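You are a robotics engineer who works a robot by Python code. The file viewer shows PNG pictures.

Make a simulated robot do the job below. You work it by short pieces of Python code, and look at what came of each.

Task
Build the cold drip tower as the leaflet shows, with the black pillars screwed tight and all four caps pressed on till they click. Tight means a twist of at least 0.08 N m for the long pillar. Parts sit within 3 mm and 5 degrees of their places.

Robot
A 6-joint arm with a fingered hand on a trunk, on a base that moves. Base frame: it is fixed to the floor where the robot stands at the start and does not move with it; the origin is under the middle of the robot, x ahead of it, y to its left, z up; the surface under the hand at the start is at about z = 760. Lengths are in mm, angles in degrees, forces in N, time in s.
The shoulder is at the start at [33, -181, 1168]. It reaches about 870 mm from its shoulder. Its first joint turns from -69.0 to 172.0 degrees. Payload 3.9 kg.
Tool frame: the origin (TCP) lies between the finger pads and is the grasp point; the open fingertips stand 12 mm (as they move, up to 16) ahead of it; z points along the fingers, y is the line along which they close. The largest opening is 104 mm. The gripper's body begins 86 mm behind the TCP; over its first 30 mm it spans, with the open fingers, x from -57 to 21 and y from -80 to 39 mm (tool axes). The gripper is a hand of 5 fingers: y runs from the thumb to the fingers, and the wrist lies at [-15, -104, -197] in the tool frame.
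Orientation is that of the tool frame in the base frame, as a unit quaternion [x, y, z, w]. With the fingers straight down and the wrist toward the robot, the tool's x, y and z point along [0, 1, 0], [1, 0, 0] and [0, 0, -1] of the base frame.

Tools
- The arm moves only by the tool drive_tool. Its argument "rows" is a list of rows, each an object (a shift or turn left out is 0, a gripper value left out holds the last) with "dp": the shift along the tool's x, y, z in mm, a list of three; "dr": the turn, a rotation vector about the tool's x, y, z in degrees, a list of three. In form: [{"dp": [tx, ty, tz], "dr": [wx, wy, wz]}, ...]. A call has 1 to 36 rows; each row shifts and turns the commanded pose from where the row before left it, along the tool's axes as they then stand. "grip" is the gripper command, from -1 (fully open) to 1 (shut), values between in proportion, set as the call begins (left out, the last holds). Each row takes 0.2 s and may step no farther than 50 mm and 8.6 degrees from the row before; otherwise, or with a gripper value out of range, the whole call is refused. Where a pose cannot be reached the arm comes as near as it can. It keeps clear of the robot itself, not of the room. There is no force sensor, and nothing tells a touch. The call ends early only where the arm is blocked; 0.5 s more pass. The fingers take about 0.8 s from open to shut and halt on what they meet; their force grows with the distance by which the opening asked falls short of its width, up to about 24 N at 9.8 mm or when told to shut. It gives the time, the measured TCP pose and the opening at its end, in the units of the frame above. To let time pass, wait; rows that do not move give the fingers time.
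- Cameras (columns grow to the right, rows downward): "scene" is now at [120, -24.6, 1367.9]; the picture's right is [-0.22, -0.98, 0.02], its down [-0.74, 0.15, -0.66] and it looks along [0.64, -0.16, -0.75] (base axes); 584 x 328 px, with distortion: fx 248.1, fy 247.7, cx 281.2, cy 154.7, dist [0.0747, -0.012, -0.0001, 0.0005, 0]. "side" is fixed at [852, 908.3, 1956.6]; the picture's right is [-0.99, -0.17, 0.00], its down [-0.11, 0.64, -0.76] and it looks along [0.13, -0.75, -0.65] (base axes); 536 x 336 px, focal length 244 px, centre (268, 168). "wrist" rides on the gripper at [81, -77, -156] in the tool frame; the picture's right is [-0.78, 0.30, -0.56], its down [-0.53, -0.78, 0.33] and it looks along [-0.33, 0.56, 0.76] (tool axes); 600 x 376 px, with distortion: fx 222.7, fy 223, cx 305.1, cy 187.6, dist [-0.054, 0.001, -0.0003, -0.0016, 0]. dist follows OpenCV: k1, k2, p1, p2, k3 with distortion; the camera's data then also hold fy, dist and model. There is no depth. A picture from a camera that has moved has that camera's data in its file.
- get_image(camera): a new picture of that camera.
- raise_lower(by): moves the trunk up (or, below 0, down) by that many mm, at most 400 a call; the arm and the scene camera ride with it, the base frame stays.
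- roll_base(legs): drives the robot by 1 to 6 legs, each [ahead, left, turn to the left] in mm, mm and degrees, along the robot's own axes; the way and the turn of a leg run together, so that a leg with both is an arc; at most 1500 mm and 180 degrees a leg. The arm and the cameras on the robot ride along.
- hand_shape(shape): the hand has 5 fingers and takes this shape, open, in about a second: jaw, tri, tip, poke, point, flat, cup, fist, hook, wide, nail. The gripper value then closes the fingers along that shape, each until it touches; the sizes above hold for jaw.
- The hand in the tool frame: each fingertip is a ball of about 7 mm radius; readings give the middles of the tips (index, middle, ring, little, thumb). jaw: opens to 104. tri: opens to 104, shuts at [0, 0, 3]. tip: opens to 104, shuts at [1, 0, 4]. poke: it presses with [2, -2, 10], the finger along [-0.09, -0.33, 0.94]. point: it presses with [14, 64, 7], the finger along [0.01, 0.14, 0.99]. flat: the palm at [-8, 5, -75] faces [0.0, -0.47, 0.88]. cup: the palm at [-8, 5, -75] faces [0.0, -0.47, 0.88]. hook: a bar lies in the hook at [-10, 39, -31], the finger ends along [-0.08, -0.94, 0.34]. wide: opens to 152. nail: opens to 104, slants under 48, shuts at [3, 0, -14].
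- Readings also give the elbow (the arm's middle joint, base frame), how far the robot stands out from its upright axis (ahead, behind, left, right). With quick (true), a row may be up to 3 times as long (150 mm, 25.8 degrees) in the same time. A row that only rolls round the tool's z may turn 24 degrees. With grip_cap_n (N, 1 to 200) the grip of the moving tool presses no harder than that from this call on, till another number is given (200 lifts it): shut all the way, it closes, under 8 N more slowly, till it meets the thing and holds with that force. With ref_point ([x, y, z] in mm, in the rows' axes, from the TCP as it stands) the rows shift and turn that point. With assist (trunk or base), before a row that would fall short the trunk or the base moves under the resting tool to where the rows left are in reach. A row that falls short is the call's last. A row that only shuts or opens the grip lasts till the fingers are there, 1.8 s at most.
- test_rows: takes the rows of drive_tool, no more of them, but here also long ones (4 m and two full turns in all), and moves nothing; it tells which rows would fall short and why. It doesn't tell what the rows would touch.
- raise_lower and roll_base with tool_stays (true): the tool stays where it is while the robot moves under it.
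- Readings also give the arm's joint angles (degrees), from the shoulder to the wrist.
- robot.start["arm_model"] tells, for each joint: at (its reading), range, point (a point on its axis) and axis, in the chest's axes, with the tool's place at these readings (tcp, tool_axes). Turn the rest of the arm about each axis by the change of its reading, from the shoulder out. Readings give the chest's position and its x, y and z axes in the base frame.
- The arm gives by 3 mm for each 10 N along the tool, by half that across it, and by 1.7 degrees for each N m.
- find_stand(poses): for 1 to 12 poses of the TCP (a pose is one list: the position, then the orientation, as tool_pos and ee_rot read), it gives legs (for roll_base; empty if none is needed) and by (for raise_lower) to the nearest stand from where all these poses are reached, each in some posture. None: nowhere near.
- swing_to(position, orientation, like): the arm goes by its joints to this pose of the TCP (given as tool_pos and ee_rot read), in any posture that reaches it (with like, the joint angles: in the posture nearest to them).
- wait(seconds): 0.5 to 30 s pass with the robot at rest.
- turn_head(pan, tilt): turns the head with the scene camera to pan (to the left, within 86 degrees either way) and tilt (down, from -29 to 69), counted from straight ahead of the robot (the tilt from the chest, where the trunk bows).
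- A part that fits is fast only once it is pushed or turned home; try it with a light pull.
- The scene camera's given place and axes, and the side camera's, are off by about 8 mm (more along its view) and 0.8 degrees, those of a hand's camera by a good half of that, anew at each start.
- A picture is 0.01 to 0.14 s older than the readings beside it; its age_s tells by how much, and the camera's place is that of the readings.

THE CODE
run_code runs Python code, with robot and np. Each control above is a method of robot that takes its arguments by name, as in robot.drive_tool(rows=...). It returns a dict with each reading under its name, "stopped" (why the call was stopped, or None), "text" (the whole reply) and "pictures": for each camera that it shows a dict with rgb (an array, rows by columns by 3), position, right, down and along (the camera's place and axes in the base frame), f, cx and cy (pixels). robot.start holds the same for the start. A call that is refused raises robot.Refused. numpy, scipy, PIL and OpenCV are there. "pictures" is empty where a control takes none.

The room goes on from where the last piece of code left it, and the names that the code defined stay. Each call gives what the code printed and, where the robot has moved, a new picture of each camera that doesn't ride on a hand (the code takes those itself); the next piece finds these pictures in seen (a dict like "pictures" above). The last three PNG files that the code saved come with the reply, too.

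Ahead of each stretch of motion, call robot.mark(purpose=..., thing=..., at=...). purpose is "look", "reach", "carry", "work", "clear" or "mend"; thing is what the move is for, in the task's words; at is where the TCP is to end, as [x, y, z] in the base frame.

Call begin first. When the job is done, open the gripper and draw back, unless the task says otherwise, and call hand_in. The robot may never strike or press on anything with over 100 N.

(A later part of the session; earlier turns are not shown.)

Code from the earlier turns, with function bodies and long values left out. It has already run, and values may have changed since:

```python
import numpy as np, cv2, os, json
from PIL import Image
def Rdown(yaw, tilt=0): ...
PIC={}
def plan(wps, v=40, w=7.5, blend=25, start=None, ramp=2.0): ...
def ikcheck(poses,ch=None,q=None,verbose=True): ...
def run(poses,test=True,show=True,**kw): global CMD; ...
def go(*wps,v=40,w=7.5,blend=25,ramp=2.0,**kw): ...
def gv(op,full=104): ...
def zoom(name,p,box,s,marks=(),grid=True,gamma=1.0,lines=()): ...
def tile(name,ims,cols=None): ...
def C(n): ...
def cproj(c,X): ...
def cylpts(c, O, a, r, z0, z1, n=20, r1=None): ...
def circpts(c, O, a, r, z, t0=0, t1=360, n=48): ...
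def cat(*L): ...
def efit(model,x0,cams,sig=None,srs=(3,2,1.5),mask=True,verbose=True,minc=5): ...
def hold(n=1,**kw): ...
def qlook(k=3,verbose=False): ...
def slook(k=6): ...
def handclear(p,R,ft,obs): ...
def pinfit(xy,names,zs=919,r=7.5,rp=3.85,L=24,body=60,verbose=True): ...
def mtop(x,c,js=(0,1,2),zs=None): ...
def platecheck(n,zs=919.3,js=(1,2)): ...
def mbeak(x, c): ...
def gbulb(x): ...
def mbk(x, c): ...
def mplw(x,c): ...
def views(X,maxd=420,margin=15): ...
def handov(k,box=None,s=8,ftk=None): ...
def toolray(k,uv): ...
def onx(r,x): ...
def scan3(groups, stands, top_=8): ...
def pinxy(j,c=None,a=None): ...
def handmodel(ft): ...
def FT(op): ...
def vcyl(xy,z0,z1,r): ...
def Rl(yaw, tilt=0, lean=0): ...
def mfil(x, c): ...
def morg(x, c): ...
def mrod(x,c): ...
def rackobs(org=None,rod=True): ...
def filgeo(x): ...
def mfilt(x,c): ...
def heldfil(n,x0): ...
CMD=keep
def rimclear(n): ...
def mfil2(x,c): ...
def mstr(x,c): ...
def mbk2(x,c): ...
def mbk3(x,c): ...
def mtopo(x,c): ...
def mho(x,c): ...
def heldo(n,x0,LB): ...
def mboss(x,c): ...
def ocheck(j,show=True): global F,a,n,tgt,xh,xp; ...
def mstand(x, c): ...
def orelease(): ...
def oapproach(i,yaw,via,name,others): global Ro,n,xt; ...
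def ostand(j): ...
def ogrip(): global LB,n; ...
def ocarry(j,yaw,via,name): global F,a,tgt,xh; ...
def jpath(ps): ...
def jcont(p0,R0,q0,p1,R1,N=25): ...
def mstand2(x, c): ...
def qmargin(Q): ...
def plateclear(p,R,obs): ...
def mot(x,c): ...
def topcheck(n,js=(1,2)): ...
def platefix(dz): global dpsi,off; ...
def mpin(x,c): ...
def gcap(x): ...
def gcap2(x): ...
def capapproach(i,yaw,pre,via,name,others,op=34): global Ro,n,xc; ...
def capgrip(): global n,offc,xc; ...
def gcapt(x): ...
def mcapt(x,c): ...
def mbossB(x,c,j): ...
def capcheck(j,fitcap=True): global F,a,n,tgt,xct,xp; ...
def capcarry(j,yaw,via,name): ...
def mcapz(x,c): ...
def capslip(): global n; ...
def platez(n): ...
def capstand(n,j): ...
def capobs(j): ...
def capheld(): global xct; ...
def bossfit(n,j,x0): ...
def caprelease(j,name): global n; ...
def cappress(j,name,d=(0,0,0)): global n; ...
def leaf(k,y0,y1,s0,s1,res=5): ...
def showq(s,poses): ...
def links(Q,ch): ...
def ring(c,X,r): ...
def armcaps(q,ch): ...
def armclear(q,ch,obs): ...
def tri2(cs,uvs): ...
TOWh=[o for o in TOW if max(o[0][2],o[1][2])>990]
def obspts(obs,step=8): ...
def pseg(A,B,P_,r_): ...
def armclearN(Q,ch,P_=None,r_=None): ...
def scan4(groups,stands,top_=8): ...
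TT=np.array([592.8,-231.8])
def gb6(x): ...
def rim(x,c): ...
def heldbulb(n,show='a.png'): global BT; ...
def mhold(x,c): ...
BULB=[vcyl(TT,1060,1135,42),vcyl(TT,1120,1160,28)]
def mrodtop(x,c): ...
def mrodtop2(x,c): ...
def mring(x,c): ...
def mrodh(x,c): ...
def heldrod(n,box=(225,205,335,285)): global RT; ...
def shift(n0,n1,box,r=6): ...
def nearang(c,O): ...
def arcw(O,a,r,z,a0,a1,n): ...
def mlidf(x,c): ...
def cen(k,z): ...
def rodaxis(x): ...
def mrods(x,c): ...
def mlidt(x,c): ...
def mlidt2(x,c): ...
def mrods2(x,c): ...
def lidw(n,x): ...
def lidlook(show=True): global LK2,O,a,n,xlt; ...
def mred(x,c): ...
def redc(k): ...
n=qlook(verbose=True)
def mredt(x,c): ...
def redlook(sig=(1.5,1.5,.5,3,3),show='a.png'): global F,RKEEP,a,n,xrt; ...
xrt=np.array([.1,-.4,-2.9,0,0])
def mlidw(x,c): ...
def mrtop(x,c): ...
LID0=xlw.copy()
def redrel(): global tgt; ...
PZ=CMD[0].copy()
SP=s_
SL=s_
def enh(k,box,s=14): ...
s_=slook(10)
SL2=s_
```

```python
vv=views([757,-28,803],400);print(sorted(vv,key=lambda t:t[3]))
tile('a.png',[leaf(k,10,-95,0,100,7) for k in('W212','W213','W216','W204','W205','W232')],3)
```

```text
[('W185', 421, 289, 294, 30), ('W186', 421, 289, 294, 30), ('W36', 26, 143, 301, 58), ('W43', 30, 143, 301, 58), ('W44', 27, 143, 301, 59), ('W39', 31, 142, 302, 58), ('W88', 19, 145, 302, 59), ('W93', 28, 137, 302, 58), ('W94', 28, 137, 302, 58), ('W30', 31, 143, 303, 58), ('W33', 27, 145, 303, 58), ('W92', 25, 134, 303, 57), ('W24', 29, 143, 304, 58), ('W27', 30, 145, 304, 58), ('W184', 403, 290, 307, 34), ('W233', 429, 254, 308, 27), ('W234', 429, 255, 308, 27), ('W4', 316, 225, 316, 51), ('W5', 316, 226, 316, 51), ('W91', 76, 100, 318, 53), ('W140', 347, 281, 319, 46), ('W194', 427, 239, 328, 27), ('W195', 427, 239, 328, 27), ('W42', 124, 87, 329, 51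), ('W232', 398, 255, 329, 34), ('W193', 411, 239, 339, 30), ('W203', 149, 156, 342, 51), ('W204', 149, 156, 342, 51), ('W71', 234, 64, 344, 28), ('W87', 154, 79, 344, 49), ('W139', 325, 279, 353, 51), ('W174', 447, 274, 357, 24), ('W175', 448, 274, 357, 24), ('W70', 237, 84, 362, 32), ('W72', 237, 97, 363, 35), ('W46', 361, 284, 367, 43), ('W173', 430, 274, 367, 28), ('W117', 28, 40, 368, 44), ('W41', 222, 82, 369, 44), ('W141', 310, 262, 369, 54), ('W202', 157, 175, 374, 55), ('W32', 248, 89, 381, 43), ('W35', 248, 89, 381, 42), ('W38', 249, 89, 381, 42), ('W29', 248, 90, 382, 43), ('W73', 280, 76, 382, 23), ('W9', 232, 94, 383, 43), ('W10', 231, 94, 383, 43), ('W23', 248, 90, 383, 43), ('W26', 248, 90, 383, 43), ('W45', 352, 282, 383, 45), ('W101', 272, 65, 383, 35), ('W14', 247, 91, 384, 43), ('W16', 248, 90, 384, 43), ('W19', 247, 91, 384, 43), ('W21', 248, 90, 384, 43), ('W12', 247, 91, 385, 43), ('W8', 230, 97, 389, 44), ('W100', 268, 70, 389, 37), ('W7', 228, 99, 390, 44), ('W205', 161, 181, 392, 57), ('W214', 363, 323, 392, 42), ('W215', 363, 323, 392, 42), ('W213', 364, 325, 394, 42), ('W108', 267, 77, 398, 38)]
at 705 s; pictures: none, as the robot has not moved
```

View /workdir/runs/start0/a.png

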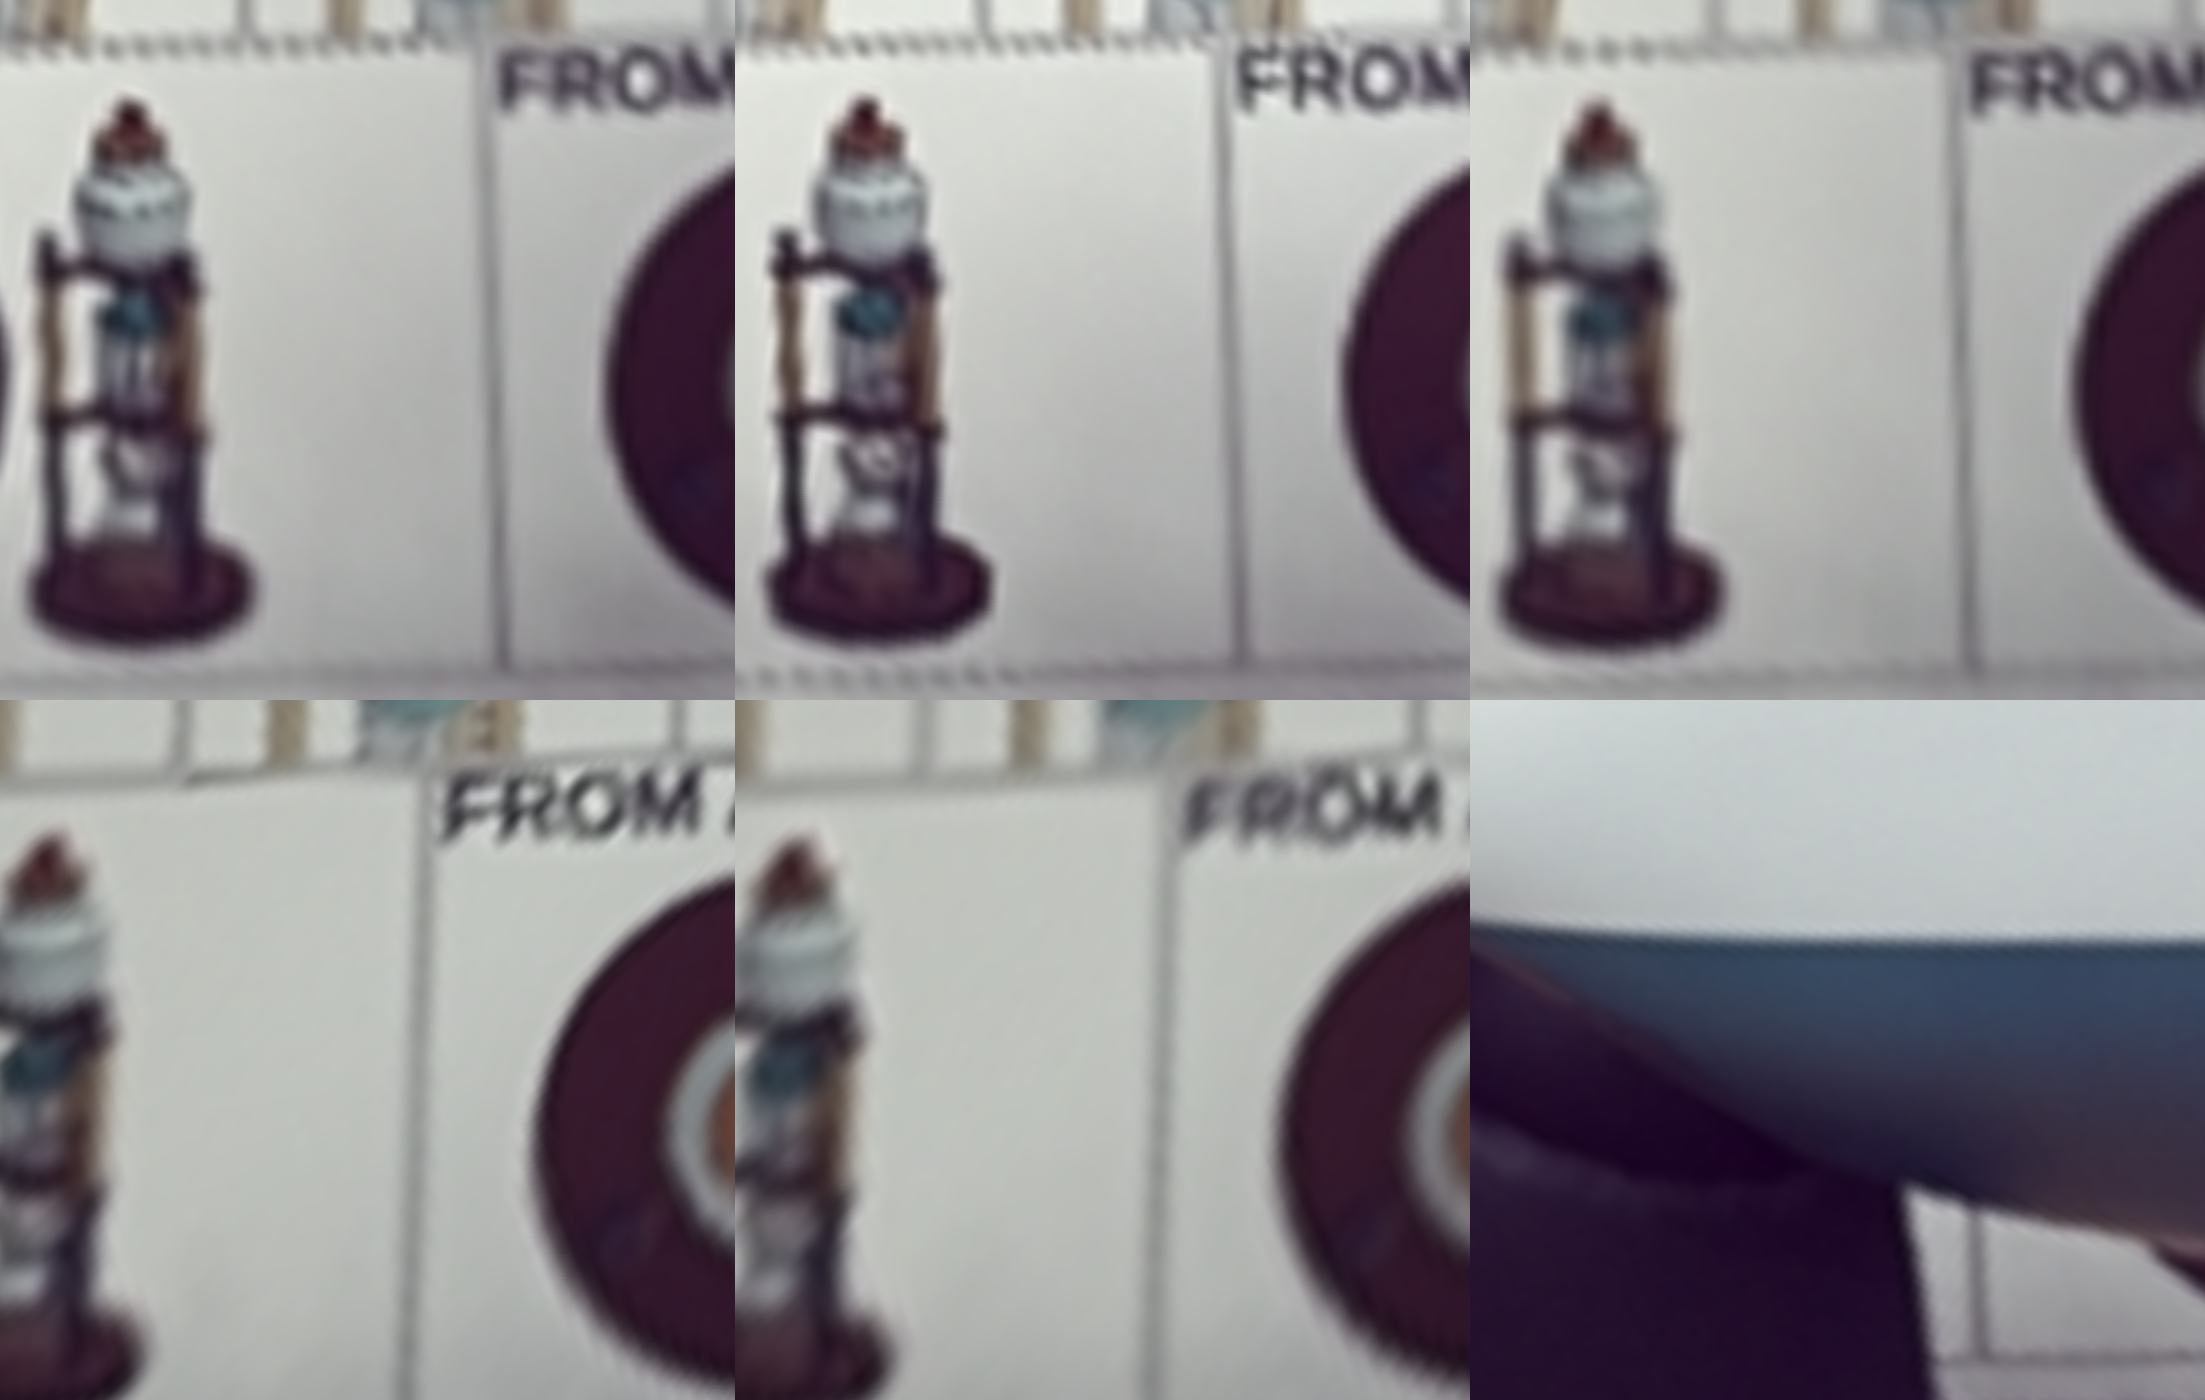

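```python
robot.mark(purpose='carry',thing='red cap',at=[593,-232.4,1176])
p=CMD[0]+[-.2,-1.0,0]
go((p+[0,0,-8],CMD[1]),(p+[0,0,-23.5],CMD[1]),v=4.5,blend=3)
redlook(sig=(1,1,2,2,2))
```

```text
t 707.1 stop None pos [592.4, -232.1, 1175.8] err [-0.89 -1.58  1.94] rot err [-0.11  0.15  0.1 ] open 15.4 j [40.9, 56.3, 0.0, 77.2, 54.9, -84.3, -9.0]
W242: 142 lm, corr [-0.01 -1.09 -0.5   0.1   0.09  0.07] med 0.07 tool [ 591.43 -232.09 1176.16] vs cmd [-1.86 -1.57  2.3 ] [-0.07  0.13  0.17]
fit [ 0.86  0.24 -5.94  0.38  0.07] sd [0.26 0.24 0.49 0.39 0.58] n [63] med 0.13
foot [ 592.   -231.34 1164.82] lean [-2.09  0.41] [[8.5, 12.7, 3.0], [-9.3, 12.6, 3.1], [0.6, -16.0, 3.5]] 15.4
at 707 s; pictures: scene, side, a.png
```

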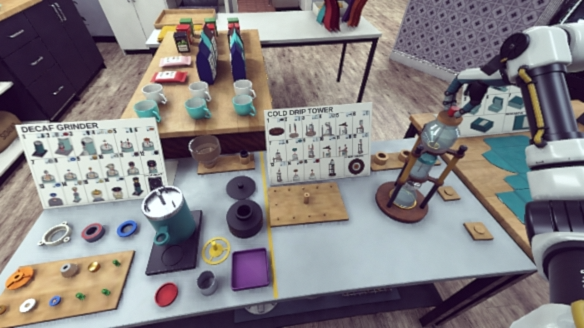

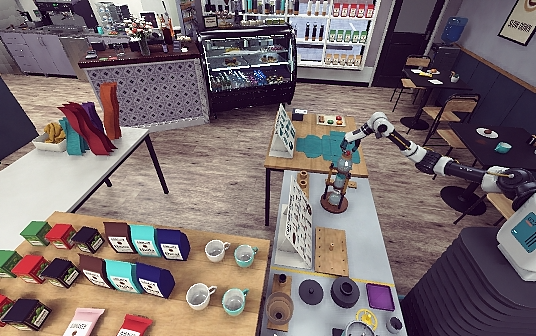

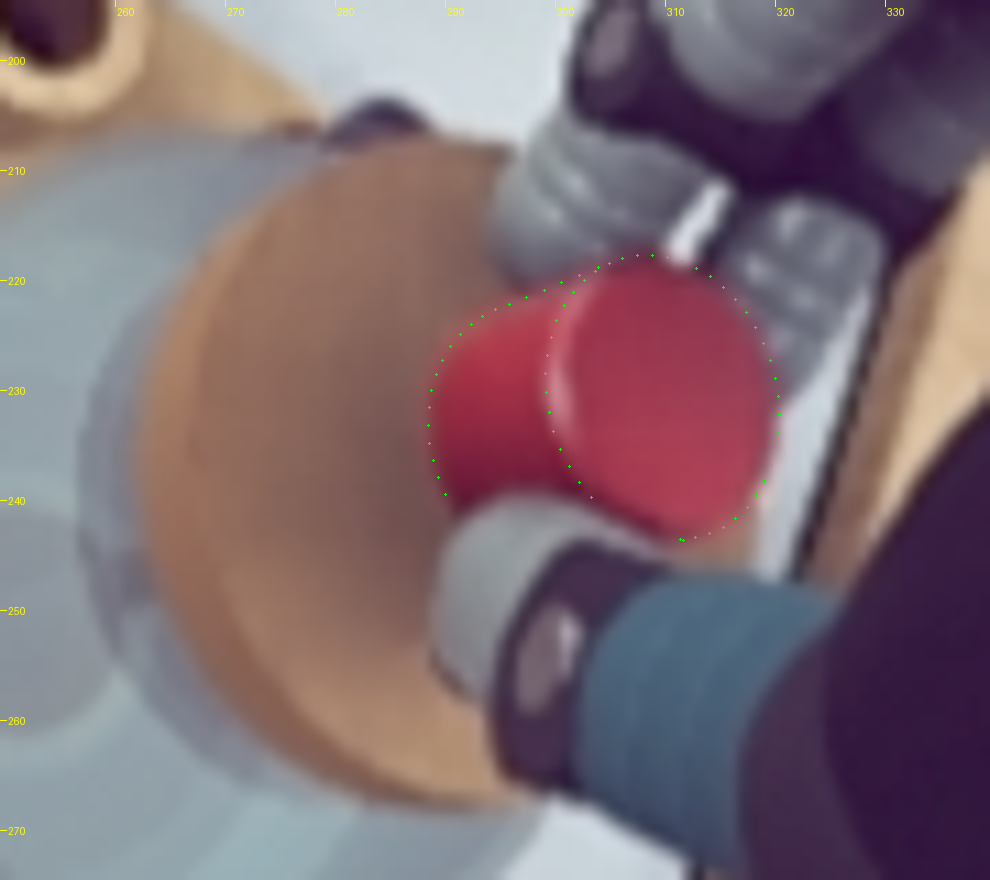

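```python
robot.mark(purpose='clear',thing='red cap',at=[560,-70,1230])
hold(1,grip=gv(60),grip_cap_n=8)
n=qlook(verbose=True)
def mredw(x,c):
    a=np.array([np.radians(x[3]),np.radians(x[4]),1.]);a/=np.linalg.norm(a);O=np.array(x[:3],float)
    return cat(circpts(c,O,a,10.77,0,0,360,48),circpts(c,O,a,10.77,-17.3,-85,85,24),cylpts(c,O,a,10.77,-15,-2,6))
xrw=efit(mredw,[592.6,-232,1182.3,0,0],[C(n)],[2,2,1,2,2],srs=(3,2,1.5,1),mask=False,minc=3)
xlw=efit(mlidw,LID0,[C(n)],[1.5,1.5,1],srs=(2,1.5,1),mask=False,minc=3)
zoom('a.png',PIC[n],(235,190,345,290),10,lines=[cproj(C(n),mredw(xrw,C(n))[0]),cproj(C(n),mlidw(xlw,C(n))[0])],gamma=.75)
for wps in ([(CMD[0]+[0,2,40],CMD[1]),((560,-70,1230),Rdown(0))],[(CMD[0]+[0,2,40],CMD[1]),((540,-330,1235),Rdown(20))],[(CMD[0]+[0,2,40],CMD[1]),((520,-190,1250),Rdown(-25))]):
    ps=plan(wps,v=40,blend=15);J=jpath(ps);print(J.round(0)[[0,len(J)//2,-1]],[round(handclear(p,R,FT(60),TOWh+BULB+[vcyl(TT,1160,1188,11)])[0]) for p,R in ps])
```

```text
t 708.9 stop None pos [593.4, -230.9, 1174.0] err [ 0.11 -0.38  0.14] rot err [-0.02  0.07  0.11] open 59.0 j [40.8, 56.3, 0.0, 77.2, 54.9, -84.2, -8.9]
W243: 139 lm, corr [-0.52 -1.02  1.16  0.01  0.04  0.04] med 0.07 tool [ 591.94 -232.27 1174.09] vs cmd [-1.35 -1.76  0.23] [-0.02  0.24  0.18]
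fit [ 592.76 -231.76 1181.46   -0.88    0.55] sd [0.23 0.21 0.4  0.35 0.38] n [83] med 0.1
fit [ 592.49 -231.81 1156.15] sd [0.14 0.13 0.33] n [66] med 0.08
[[ 593. -230. 1189.   43.   56.   76.   54.  -86.  -10.    0.]
 [ 576. -149. 1222.   40.   54.   95.   51.  -95.    8.    0.]
 [ 560.  -70. 1230.   41.   44.  107.   41. -107.   17.    0.]] [17, 27, 41, 68, 99, 122, 135]
[[ 593. -230. 1188.   43.   56.   76.   54.  -86.  -10.    0.]
 [ 559. -294. 1227.   60.   58.   57.   56.  -95.  -33.    0.]
 [ 540. -330. 1235.   81.   55.   33.   41.  -98.  -53.    0.]] [16, 25, 24, 42, 64, 75]
[[ 593. -230. 1188.   43.   56.   76.   54.  -86.  -10.    0.]
 [ 557. -209. 1232.   36.   63.   93.   52.  -91.   17.    0.]
 [ 520. -190. 1250.   28.   70.  106.   52.  -96.   41.    0.]] [17, 25, 23, 28, 40, 53, 60]
at 709 s; pictures: scene, side, a.png
```

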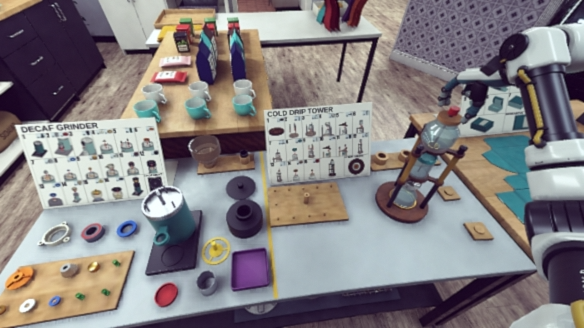

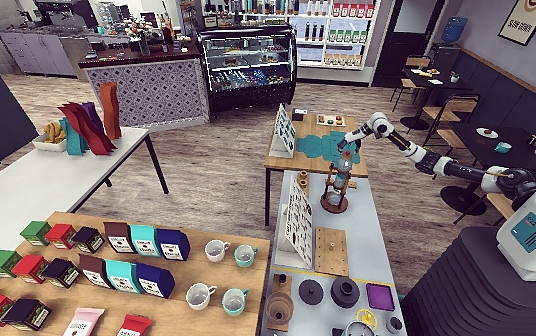

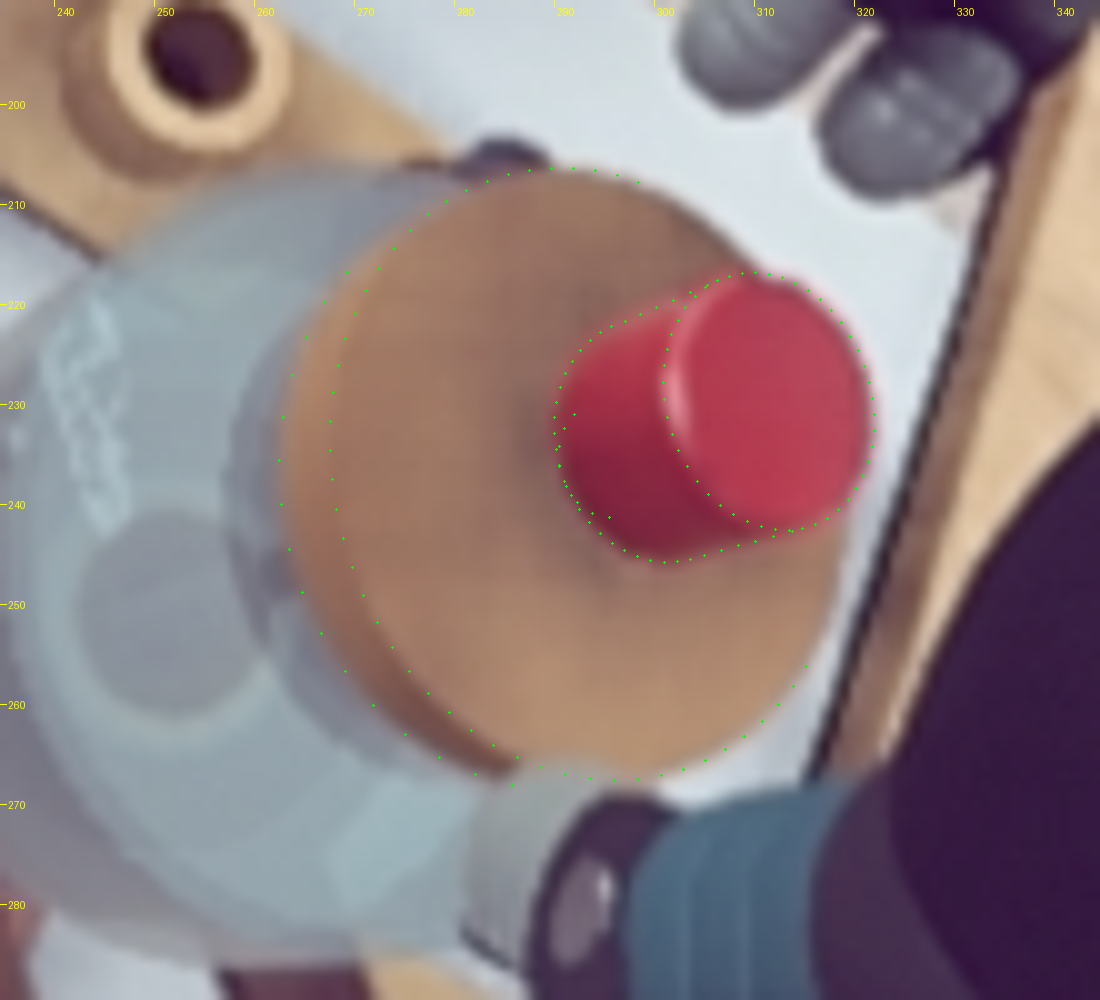

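```python
SB=slook(10)
ps=plan([(CMD[0]+[0,2,42],CMD[1]),((545,-60,1215),Rdown(10))],v=40,blend=15);ikcheck(ps)
print([round(handclear(p,R,FT(100),TOWh+BULB+[vcyl(TT,1160,1188,11)])[0]) for p,R in ps])
run(ps,grip=-1)
n=qlook(verbose=True);s_=slook(10)
tile('a.png',[zoom(None,PIC[k],(360,90,490,235),6,grid=False) for k in(SB,s_)])
zoom('b.png',seen['side'],(305,125,385,225),9,grid=False)
zoom('c.png',PIC[n],(0,0,600,376),2,grid=False)
```

```text
ik worst 0.04 margin 14.7 end [  35.   51.  111.   54. -100.   15.]
[27, 44, 51, 73, 99, 124, 138]
t 711.3 stop None pos [544.4, -62.0, 1213.9] err [-0.6 -2.  -1.1] rot err [ 0.18 -0.15 -0.18] open 95.5 j [34.1, 52.1, 0.0, 111.8, 54.6, -99.8, 15.6]
W244: 135 lm, corr [ 0.26 -0.2   0.31  0.   -0.07  0.05] med 0.06 tool [ 542.85  -63.64 1214.32] vs cmd [-2.15 -3.64 -0.68] [ 0.17 -0.14 -0.07]
at 714 s; pictures: scene, side, a.png, b.png, c.png
```

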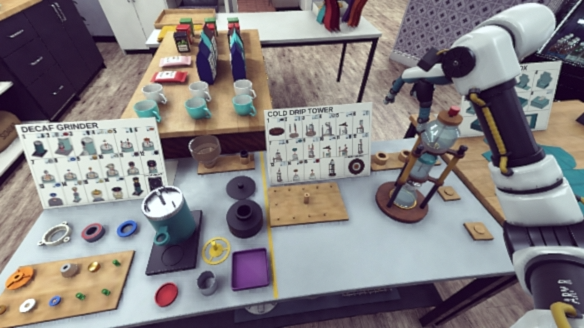

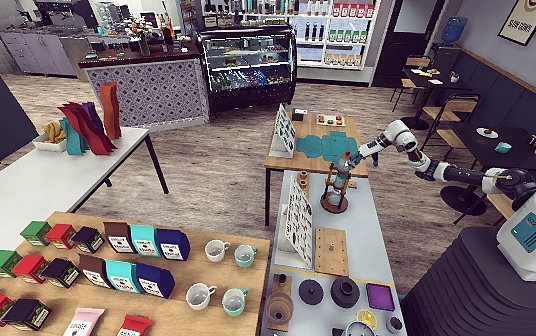

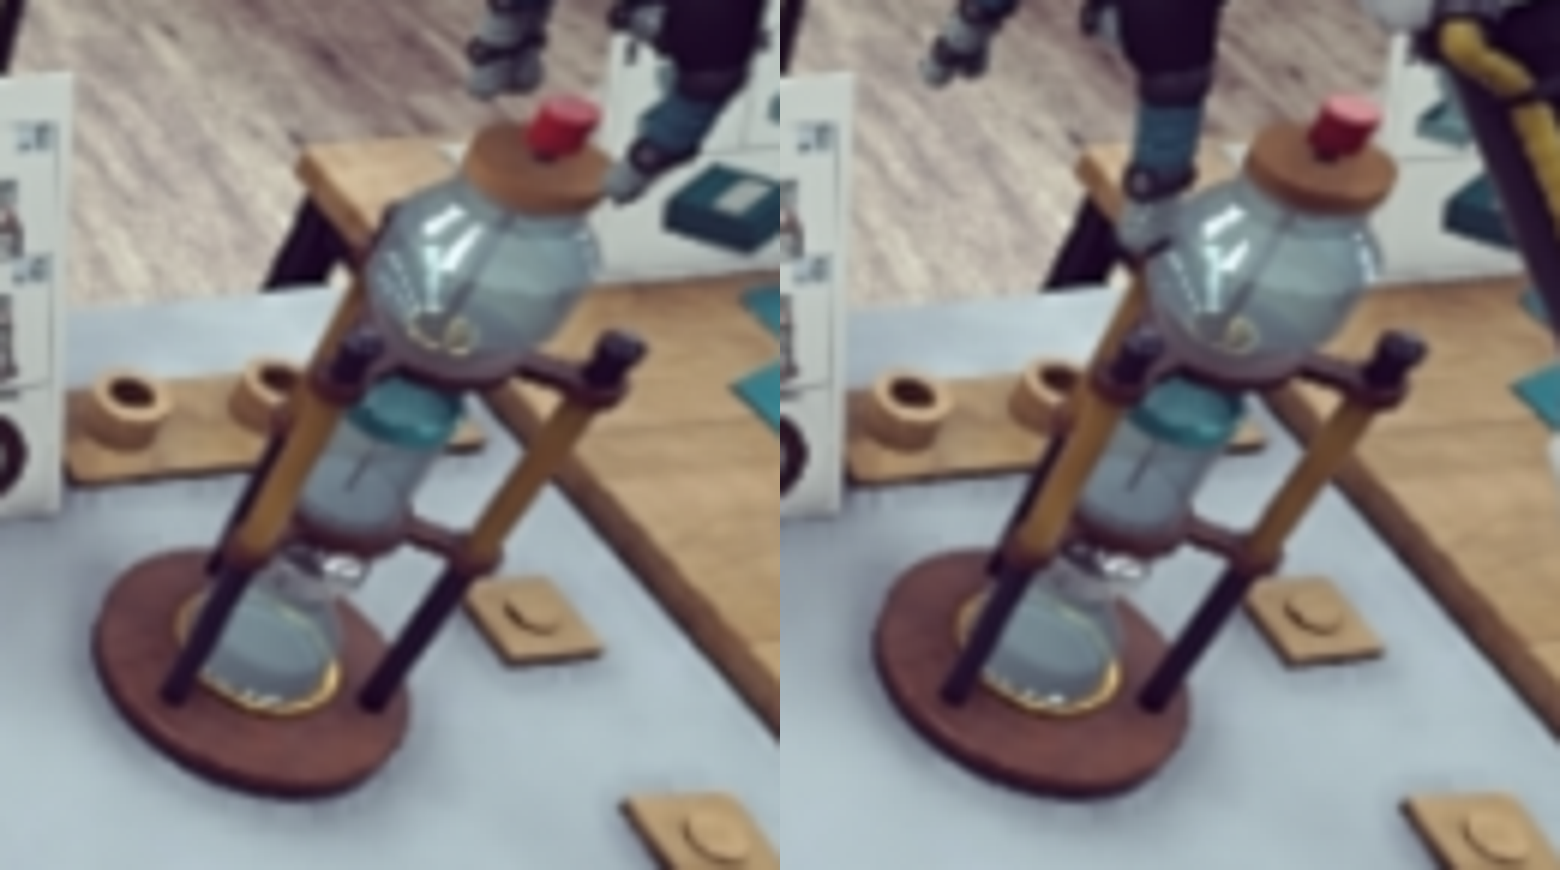

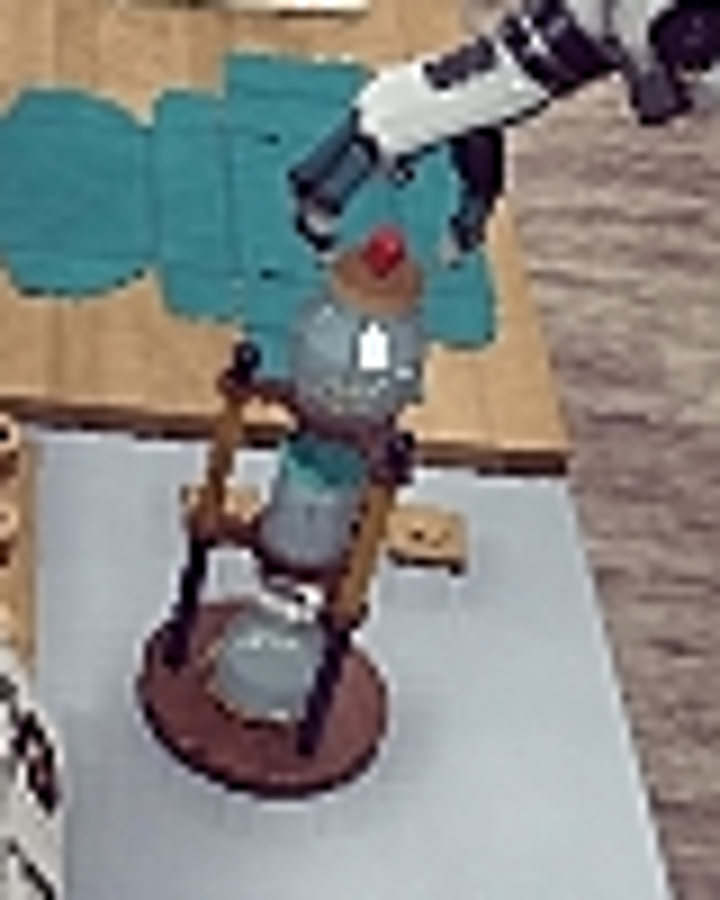

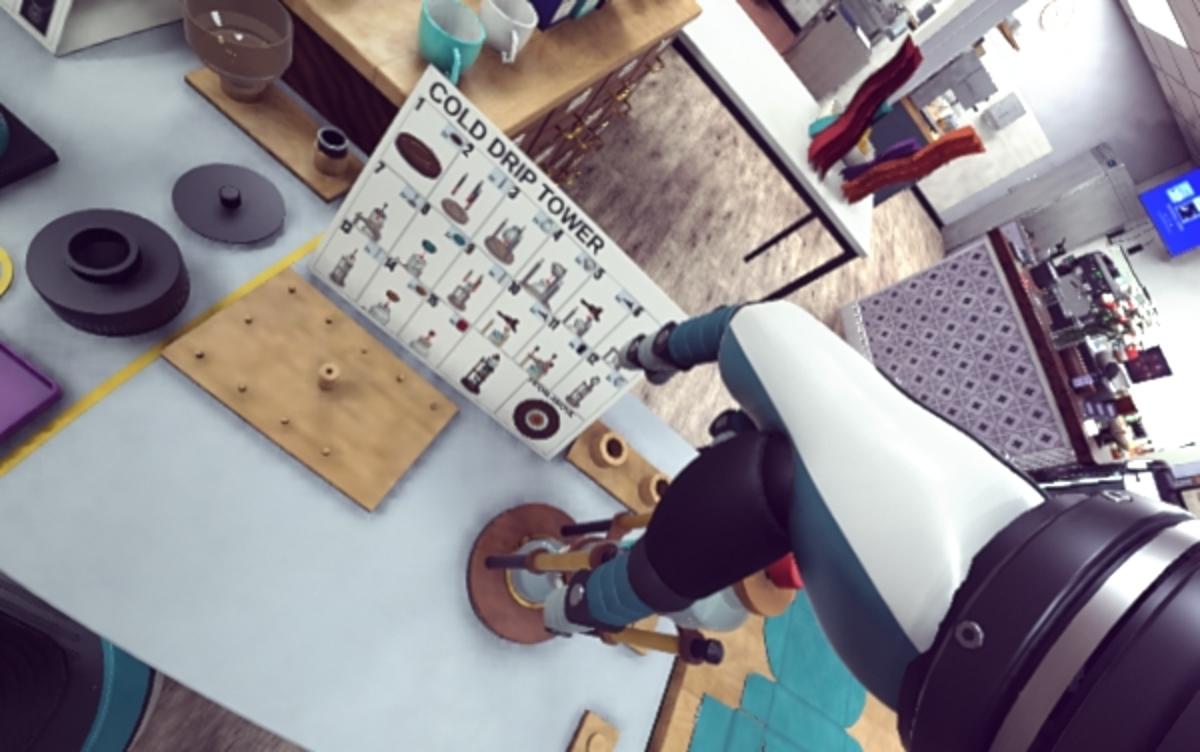

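Request:
hand_in()

```text
Handed in.
```

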